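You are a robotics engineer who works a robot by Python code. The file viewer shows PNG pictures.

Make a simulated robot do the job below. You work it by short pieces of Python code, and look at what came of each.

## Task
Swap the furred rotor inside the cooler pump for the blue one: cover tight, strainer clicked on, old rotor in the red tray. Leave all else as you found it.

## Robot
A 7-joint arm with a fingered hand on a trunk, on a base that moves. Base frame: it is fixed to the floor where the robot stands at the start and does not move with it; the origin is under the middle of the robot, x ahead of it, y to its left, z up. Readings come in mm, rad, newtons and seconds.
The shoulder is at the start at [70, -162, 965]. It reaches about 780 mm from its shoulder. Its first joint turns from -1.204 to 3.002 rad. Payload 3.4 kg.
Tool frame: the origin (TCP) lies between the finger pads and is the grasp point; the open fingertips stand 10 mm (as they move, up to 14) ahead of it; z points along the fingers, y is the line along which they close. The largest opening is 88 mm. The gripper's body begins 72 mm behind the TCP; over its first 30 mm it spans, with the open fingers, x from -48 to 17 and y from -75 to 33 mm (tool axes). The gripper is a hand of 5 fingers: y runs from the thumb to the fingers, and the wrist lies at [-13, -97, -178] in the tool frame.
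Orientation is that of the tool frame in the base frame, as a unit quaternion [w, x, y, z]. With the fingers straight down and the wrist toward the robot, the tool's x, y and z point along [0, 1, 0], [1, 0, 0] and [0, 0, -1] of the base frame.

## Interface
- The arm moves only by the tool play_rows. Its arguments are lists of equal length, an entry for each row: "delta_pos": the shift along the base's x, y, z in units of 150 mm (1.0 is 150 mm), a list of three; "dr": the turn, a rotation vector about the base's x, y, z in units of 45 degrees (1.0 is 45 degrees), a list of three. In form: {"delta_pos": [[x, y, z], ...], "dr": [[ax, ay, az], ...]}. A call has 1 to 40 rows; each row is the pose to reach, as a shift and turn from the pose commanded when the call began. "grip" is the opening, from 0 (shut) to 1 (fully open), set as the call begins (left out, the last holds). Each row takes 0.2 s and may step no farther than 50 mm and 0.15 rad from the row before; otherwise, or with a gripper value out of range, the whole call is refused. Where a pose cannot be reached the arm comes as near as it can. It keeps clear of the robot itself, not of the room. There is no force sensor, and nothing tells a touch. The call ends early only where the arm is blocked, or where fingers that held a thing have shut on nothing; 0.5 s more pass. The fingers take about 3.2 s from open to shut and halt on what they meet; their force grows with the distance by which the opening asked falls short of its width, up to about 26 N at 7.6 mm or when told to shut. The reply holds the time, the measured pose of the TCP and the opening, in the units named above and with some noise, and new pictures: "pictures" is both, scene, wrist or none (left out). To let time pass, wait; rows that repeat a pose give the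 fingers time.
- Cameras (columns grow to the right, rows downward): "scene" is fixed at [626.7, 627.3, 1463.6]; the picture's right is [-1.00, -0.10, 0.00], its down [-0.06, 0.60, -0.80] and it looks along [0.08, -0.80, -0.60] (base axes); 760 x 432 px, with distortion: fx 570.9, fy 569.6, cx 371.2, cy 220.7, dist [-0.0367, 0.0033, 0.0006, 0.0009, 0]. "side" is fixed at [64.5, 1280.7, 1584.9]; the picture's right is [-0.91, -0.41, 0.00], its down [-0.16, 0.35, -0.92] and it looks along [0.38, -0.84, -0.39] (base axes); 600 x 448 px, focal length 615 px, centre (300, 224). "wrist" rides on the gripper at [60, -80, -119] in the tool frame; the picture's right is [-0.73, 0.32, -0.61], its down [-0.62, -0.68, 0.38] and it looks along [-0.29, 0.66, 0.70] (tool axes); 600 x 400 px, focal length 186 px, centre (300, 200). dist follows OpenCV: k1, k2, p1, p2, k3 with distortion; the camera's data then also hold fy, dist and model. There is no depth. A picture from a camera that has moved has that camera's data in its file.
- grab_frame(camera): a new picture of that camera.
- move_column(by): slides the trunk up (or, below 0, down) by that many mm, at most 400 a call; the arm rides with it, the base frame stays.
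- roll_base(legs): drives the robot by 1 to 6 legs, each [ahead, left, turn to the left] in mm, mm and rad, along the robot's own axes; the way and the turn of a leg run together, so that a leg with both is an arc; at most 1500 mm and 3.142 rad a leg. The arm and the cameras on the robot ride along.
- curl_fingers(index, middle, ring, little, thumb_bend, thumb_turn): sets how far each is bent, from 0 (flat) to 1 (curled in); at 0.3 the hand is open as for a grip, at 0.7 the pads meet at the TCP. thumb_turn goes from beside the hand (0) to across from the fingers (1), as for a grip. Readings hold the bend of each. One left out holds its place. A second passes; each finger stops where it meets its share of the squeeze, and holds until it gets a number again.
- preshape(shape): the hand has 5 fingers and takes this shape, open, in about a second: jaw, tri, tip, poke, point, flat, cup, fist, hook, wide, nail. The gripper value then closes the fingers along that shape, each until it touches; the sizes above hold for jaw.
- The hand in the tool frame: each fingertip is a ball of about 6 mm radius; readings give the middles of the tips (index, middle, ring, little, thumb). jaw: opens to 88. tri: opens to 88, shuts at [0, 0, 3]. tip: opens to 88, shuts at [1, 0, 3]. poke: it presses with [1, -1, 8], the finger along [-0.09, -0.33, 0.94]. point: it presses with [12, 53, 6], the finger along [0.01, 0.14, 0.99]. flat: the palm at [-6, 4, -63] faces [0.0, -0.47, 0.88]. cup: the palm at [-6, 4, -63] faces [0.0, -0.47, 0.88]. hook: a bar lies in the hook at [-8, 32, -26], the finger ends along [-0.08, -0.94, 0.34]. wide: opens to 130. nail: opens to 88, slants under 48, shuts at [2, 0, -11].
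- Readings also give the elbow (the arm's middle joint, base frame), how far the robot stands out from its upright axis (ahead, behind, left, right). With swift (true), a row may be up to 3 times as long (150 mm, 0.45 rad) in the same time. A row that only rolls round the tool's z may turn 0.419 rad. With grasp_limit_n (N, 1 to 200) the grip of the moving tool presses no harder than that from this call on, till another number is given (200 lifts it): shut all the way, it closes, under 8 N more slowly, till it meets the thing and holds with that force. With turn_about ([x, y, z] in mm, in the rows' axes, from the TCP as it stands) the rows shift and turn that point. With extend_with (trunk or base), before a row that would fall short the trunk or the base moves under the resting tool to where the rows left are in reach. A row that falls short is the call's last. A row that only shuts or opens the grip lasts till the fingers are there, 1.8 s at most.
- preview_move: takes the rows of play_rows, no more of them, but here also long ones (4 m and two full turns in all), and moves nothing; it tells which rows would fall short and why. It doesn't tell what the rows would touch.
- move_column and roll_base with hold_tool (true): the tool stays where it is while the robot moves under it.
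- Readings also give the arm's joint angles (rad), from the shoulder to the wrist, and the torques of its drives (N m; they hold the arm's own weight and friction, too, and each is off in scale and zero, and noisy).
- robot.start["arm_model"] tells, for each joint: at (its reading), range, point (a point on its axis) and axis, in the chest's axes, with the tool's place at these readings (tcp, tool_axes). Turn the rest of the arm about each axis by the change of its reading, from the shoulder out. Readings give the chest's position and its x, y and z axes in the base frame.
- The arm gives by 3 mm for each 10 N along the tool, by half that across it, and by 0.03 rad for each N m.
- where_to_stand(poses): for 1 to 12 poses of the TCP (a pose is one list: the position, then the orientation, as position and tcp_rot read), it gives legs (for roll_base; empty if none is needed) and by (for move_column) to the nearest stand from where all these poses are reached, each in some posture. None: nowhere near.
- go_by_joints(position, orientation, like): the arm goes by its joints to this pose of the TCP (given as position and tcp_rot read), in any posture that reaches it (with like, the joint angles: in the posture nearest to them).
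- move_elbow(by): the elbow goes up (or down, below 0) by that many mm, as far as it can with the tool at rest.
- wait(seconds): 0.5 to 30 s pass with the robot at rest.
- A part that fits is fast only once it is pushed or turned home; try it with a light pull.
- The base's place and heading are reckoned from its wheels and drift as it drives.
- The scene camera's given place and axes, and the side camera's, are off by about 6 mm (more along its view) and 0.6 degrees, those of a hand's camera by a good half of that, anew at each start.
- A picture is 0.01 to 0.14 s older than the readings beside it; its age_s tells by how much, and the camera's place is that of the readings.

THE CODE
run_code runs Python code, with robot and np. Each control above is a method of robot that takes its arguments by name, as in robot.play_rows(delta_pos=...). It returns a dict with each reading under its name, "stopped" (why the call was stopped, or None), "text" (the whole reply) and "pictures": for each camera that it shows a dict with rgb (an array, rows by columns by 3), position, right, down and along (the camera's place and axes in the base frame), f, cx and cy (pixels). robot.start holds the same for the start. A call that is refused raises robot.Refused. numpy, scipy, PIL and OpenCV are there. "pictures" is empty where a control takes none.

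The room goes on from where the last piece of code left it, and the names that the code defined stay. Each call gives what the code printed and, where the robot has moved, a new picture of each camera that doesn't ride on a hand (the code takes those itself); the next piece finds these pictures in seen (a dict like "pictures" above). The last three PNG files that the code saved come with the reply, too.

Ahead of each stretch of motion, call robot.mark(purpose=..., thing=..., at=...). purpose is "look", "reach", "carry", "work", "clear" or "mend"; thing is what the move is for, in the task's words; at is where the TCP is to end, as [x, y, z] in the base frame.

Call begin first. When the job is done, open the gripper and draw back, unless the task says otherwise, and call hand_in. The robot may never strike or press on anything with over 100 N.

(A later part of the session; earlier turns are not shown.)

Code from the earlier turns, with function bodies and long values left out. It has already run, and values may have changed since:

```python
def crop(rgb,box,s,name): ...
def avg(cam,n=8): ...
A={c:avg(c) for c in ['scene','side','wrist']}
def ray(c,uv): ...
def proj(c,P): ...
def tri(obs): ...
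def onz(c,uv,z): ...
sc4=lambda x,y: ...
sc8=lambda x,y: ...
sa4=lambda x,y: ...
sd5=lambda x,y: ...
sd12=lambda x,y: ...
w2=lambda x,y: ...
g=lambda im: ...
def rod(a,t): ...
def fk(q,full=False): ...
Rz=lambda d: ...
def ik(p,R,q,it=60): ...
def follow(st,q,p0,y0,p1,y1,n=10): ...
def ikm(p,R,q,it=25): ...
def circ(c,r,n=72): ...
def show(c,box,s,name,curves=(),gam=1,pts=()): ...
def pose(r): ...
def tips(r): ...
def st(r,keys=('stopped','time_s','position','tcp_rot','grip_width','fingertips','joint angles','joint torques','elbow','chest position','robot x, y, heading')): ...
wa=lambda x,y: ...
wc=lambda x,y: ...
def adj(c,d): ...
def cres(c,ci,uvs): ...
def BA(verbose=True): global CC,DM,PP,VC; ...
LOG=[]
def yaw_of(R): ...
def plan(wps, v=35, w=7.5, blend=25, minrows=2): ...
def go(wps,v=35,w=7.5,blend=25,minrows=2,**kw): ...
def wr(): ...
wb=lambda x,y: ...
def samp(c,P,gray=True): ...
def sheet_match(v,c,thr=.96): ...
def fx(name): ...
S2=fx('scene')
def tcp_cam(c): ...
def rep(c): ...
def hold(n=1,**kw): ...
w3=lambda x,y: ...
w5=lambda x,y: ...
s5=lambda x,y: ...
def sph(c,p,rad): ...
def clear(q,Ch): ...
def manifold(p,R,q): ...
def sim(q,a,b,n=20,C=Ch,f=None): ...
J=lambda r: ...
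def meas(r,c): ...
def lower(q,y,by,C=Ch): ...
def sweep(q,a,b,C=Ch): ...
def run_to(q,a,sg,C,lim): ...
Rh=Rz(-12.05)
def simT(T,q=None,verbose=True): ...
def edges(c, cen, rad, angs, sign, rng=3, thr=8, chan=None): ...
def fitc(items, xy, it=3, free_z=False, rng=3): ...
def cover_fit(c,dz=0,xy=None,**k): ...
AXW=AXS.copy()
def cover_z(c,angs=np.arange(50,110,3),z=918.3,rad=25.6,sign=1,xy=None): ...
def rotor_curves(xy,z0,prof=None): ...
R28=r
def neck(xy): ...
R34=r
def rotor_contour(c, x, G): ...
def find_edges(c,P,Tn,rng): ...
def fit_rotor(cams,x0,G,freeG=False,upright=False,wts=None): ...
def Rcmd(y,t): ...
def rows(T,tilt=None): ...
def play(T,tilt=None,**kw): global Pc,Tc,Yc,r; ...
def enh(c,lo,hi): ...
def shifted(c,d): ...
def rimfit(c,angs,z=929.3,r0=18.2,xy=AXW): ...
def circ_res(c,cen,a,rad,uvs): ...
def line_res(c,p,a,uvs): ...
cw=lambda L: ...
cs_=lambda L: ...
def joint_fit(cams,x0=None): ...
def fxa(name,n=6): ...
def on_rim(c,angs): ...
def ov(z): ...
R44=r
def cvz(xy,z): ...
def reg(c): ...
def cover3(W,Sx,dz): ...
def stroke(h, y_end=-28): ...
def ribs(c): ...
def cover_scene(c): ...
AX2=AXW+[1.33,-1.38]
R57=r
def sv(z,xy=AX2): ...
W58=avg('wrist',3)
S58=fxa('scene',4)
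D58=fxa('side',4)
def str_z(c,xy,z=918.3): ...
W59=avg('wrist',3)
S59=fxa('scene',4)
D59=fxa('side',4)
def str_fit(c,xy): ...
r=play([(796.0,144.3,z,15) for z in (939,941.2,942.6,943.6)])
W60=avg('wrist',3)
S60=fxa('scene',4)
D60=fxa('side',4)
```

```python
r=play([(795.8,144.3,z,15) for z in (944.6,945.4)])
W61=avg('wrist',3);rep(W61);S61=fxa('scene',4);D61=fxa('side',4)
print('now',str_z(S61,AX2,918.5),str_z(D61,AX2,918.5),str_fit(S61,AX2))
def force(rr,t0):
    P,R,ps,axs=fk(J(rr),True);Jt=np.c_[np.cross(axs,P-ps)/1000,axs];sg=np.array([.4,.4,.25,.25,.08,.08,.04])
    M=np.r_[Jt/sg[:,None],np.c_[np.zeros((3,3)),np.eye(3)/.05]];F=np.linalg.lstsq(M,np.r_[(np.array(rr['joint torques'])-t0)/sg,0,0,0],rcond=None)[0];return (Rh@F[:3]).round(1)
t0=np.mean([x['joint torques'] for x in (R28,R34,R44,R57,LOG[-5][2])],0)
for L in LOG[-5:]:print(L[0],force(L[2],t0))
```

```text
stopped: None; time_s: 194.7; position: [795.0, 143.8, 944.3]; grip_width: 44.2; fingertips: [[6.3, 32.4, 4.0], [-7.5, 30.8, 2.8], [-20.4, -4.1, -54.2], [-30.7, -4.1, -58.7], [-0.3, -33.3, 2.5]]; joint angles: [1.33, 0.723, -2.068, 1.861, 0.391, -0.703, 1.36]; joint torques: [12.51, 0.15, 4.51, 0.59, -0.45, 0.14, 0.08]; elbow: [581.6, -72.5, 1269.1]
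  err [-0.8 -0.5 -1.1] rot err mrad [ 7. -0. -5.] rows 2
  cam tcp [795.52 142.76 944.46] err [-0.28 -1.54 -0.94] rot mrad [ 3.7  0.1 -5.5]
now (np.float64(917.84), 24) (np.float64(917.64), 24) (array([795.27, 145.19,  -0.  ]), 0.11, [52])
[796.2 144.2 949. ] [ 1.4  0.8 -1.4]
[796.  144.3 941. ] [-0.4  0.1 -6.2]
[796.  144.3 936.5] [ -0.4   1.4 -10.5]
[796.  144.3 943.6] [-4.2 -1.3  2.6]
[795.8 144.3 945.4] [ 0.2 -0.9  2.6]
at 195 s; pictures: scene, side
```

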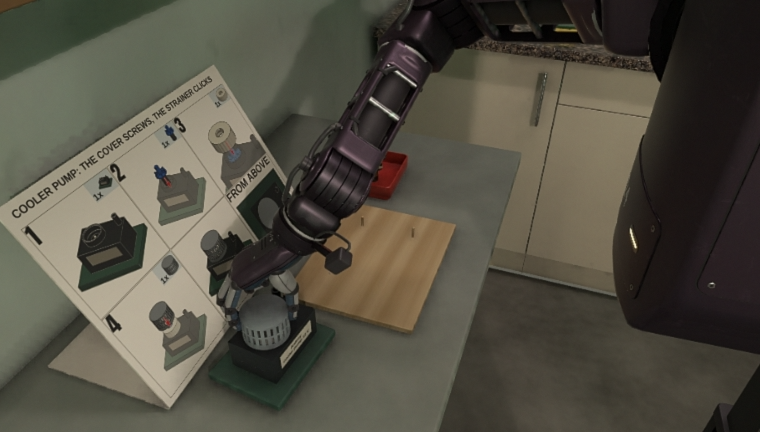

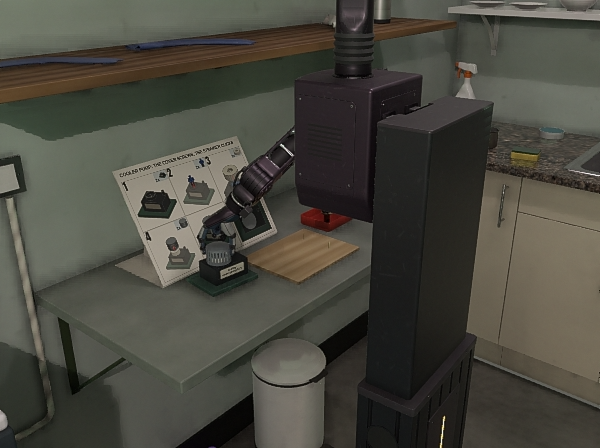

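```python
r=play([(795.8,144.3,946.4,15)])
W62=avg('wrist',3);rep(W62);S62=fxa('scene',4);D62=fxa('side',4)
print('now',str_z(S62,AX2,918.5),str_z(D62,AX2,918.5),str_fit(S62,AX2),force(r,t0))
```

```text
stopped: None; time_s: 195.0; position: [795.0, 143.8, 944.5]; grip_width: 44.2; fingertips: [[6.3, 32.4, 4.0], [-7.5, 30.8, 2.8], [-20.4, -4.1, -54.2], [-30.7, -4.1, -58.7], [-0.3, -33.3, 2.5]]; joint angles: [1.33, 0.721, -2.068, 1.859, 0.393, -0.703, 1.358]; joint torques: [13.77, 0.02, 5.82, 1.28, -0.57, 0.31, 0.12]; elbow: [584.1, -70.2, 1268.1]
  err [-0.8 -0.5 -1.9] rot err mrad [ 4. -0. -5.] rows 1
  cam tcp [795.58 142.81 944.64] err [-0.22 -1.49 -1.76] rot mrad [ 3.3  0.4 -5.6]
now (np.float64(917.84), 24) (np.float64(917.64), 24) (array([795.27, 145.18,  -0.  ]), 0.11, [52]) [-0.9 -0.7  7.3]
at 195 s; pictures: scene, side
```

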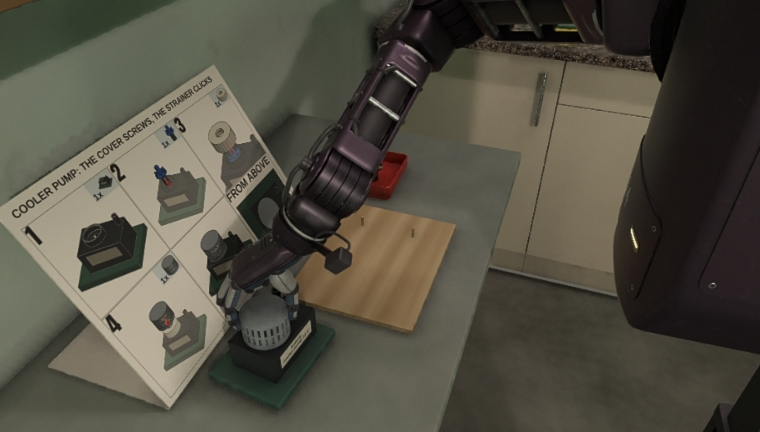

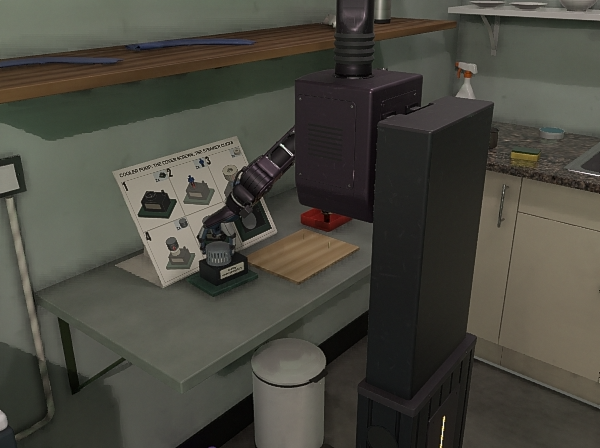

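```python
robot.mark(purpose='clear',thing='strainer',at=[680,70,1050])
r=play([(795.8,144.3,944,15)],grip=1.0)
if r['grip_width']<72: r=hold(grip=1.0)
T=plan([(795.8,144.3,998,15),(680,70,1050,5)],v=32,blend=22);simT(T)
r=play(T)
S63=fxa('scene',4);D63=fxa('side',4)
print('now',str_z(S63,AX2,918.5),str_z(D63,AX2,918.5),str_fit(S63,AX2))
im=np.concatenate([A['scene']['rgb'][130:420,190:470],S63['rgb'][130:420,190:470]],1);crop(g(im),(0,0,560,290),3,'a.png')
show(D63,(100,130,380,310),5,'b.png',gam=.7)
crop(wr()['rgb'],(0,0,600,400),2,'c.png')
```

```text
stopped: None; time_s: 195.7; position: [795.2, 142.7, 946.0]; grip_width: 61.2; fingertips: [[7.9, 36.2, 4.7], [-7.5, 34.2, 3.6], [-20.4, -4.1, -54.2], [-30.7, -4.1, -58.7], [0.0, -37.1, 2.3]]; joint angles: [1.33, 0.723, -2.066, 1.861, 0.389, -0.705, 1.358]; joint torques: [11.19, 0.85, 3.69, 1.21, -0.23, 0.12, 0.08]; elbow: [581.3, -72.7, 1268.6]
  err [-0.6 -1.6  2. ] rot err mrad [ 6. -4. -5.] rows 1
stopped: None; time_s: 196.4; position: [794.8, 142.5, 945.7]; grip_width: 84.2; fingertips: [[8.2, 50.1, 2.3], [-8.3, 50.2, 2.5], [-20.8, -6.3, -47.1], [-30.1, -6.6, -51.9], [0.2, -50.8, 1.4]]; joint angles: [1.328, 0.724, -2.066, 1.861, 0.391, -0.705, 1.358]; joint torques: [10.47, 0.18, 3.59, 0.9, -0.3, 0.15, 0.05]; elbow: [581.3, -72.7, 1268.6]
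  err [-1.  -1.8  1.7] rot err mrad [ 6. -2. -5.] rows 1
sim: shelf clear 83 ok True end q [ 1.6   1.27 -2.15  2.43  0.47 -0.91  1.28]
stopped: None; time_s: 198.5; position: [678.9, 70.4, 1050.2]; grip_width: 84.2; fingertips: [[8.2, 50.1, 2.3], [-8.3, 50.2, 2.5], [-20.1, -6.0, -46.3], [-30.9, -7.5, -51.5], [0.2, -50.8, 1.4]]; joint angles: [1.555, 1.264, -2.108, 2.449, 0.469, -0.946, 1.285]; joint torques: [5.72, 0.13, 3.32, 1.54, -0.4, 0.27, 0.12]; elbow: [442.4, -145.7, 1325.1]
  err [-1.1  0.4  0.2] rot err mrad [4. 2. 0.] rows 8
now (np.float64(917.87), 24) (np.float64(917.63), 24) (array([795.29, 145.16,  -0.  ]), 0.11, [52])
at 198 s; pictures: scene, side, a.png, b.png, c.png
```

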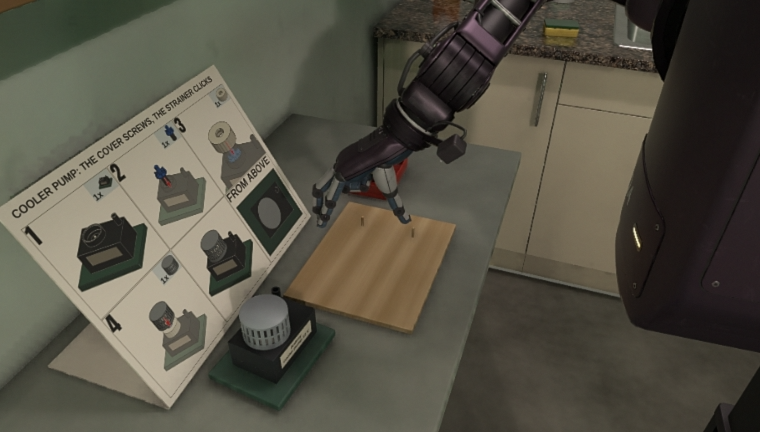

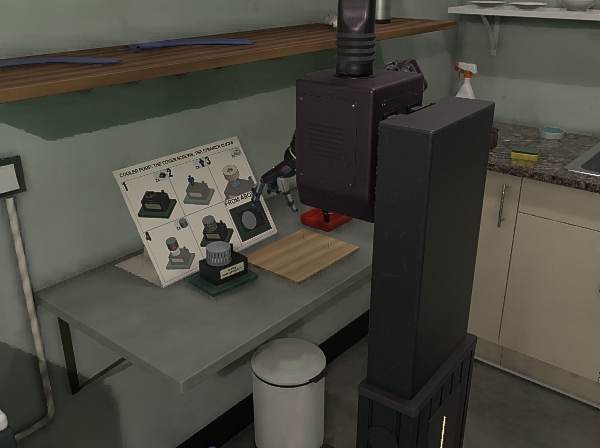

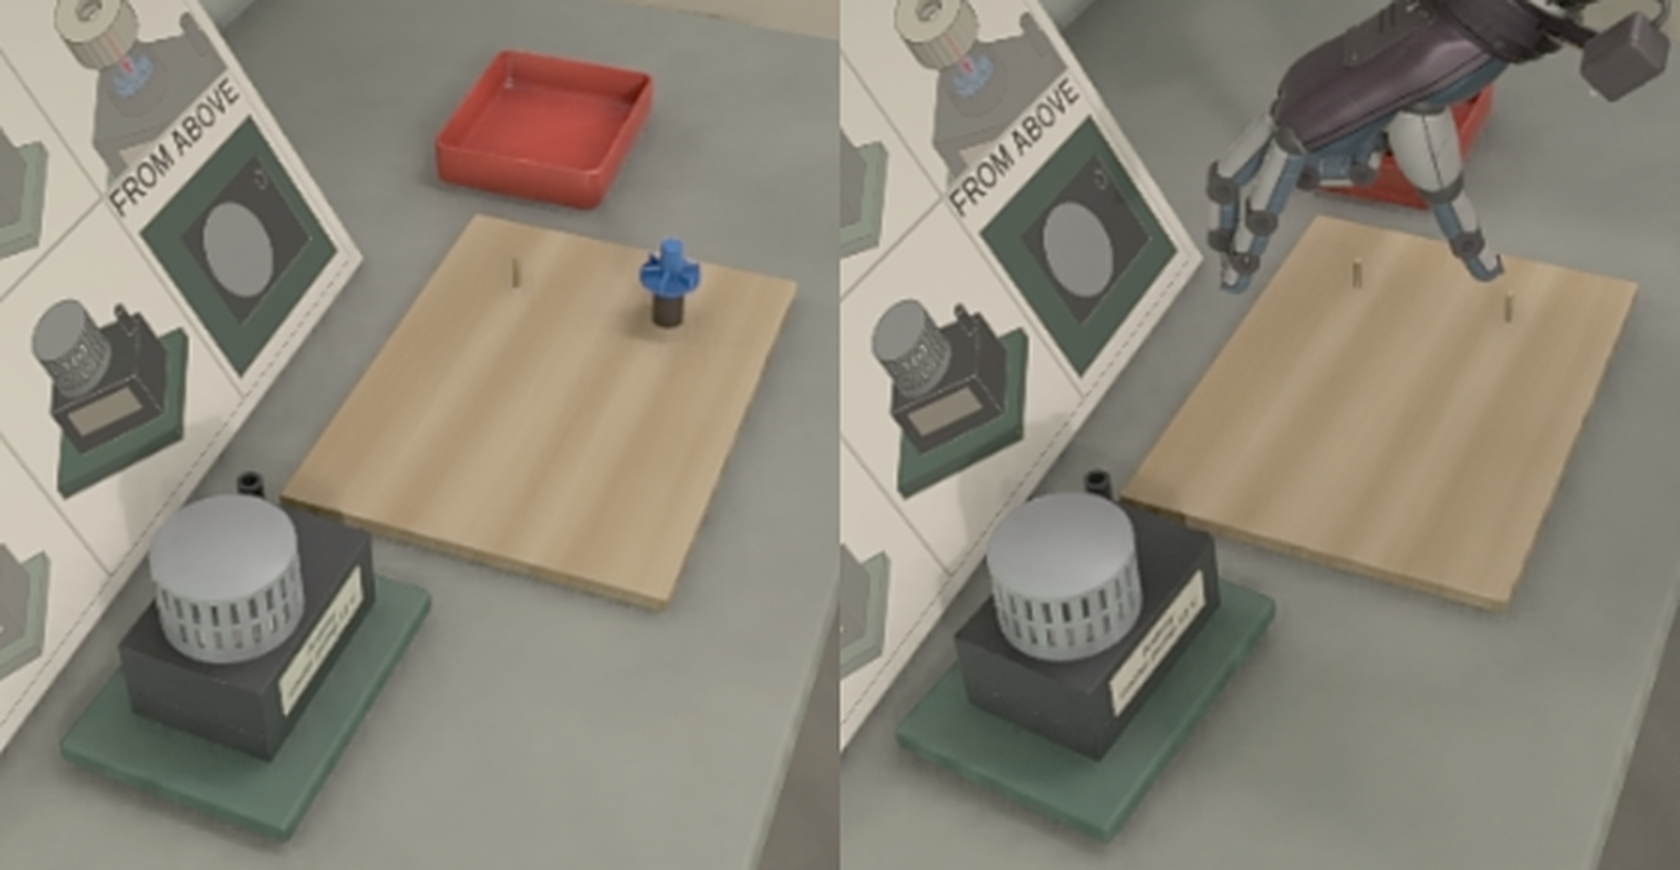

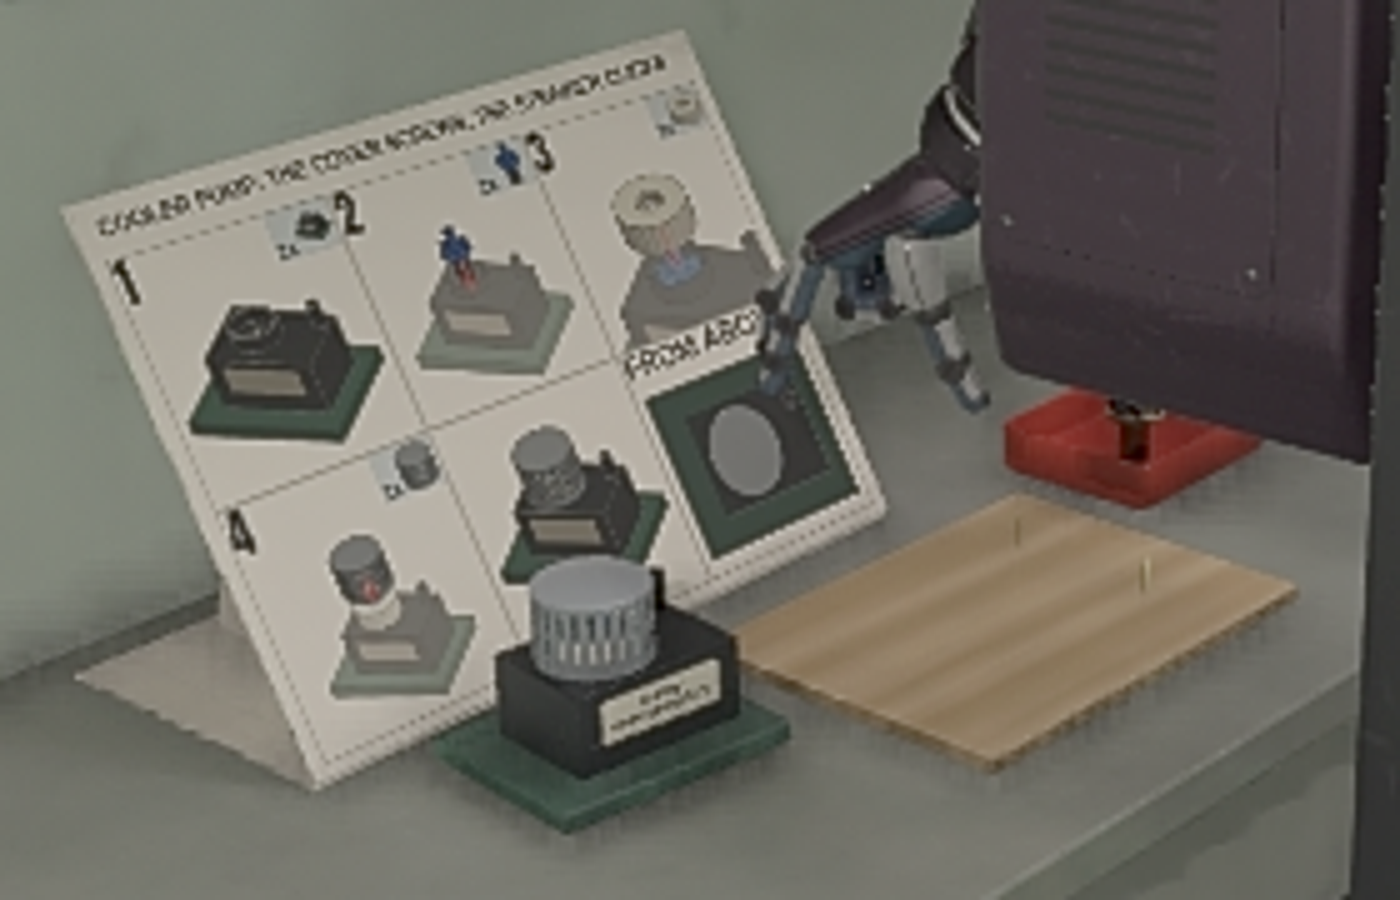

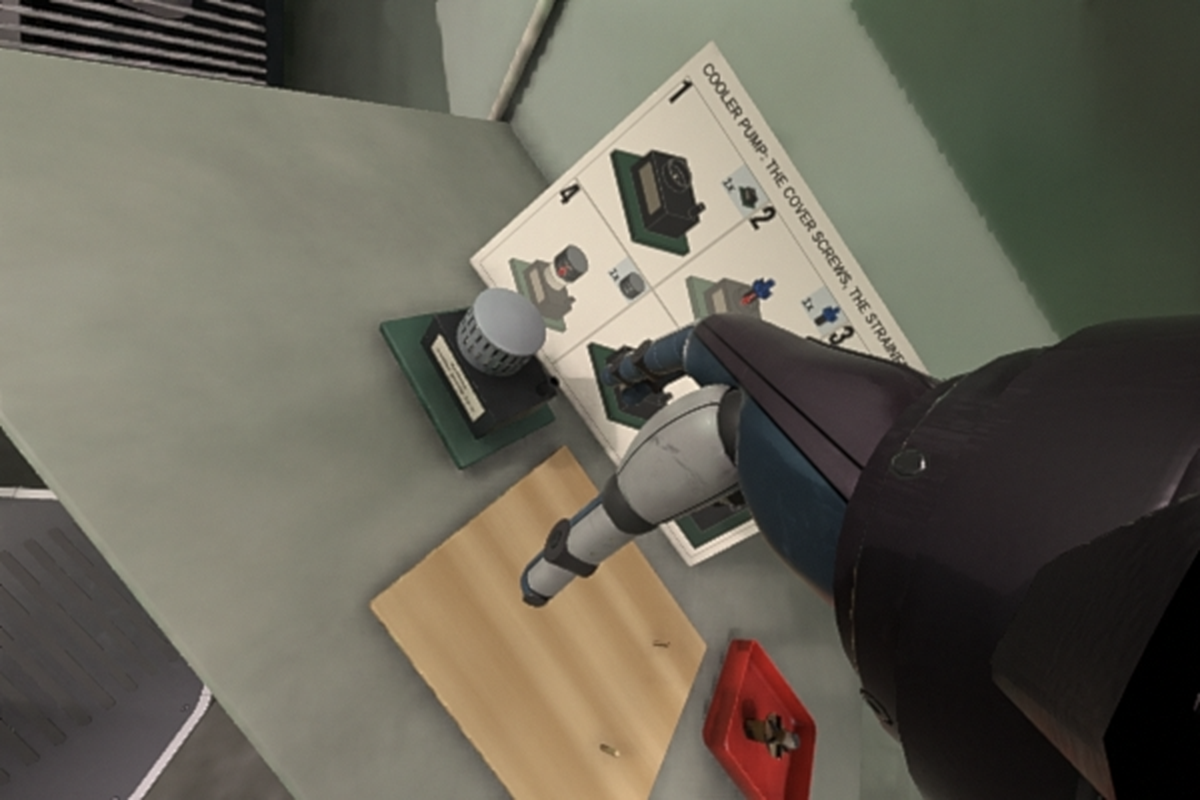

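Request:
hand_in()

```text
Handed in.
```

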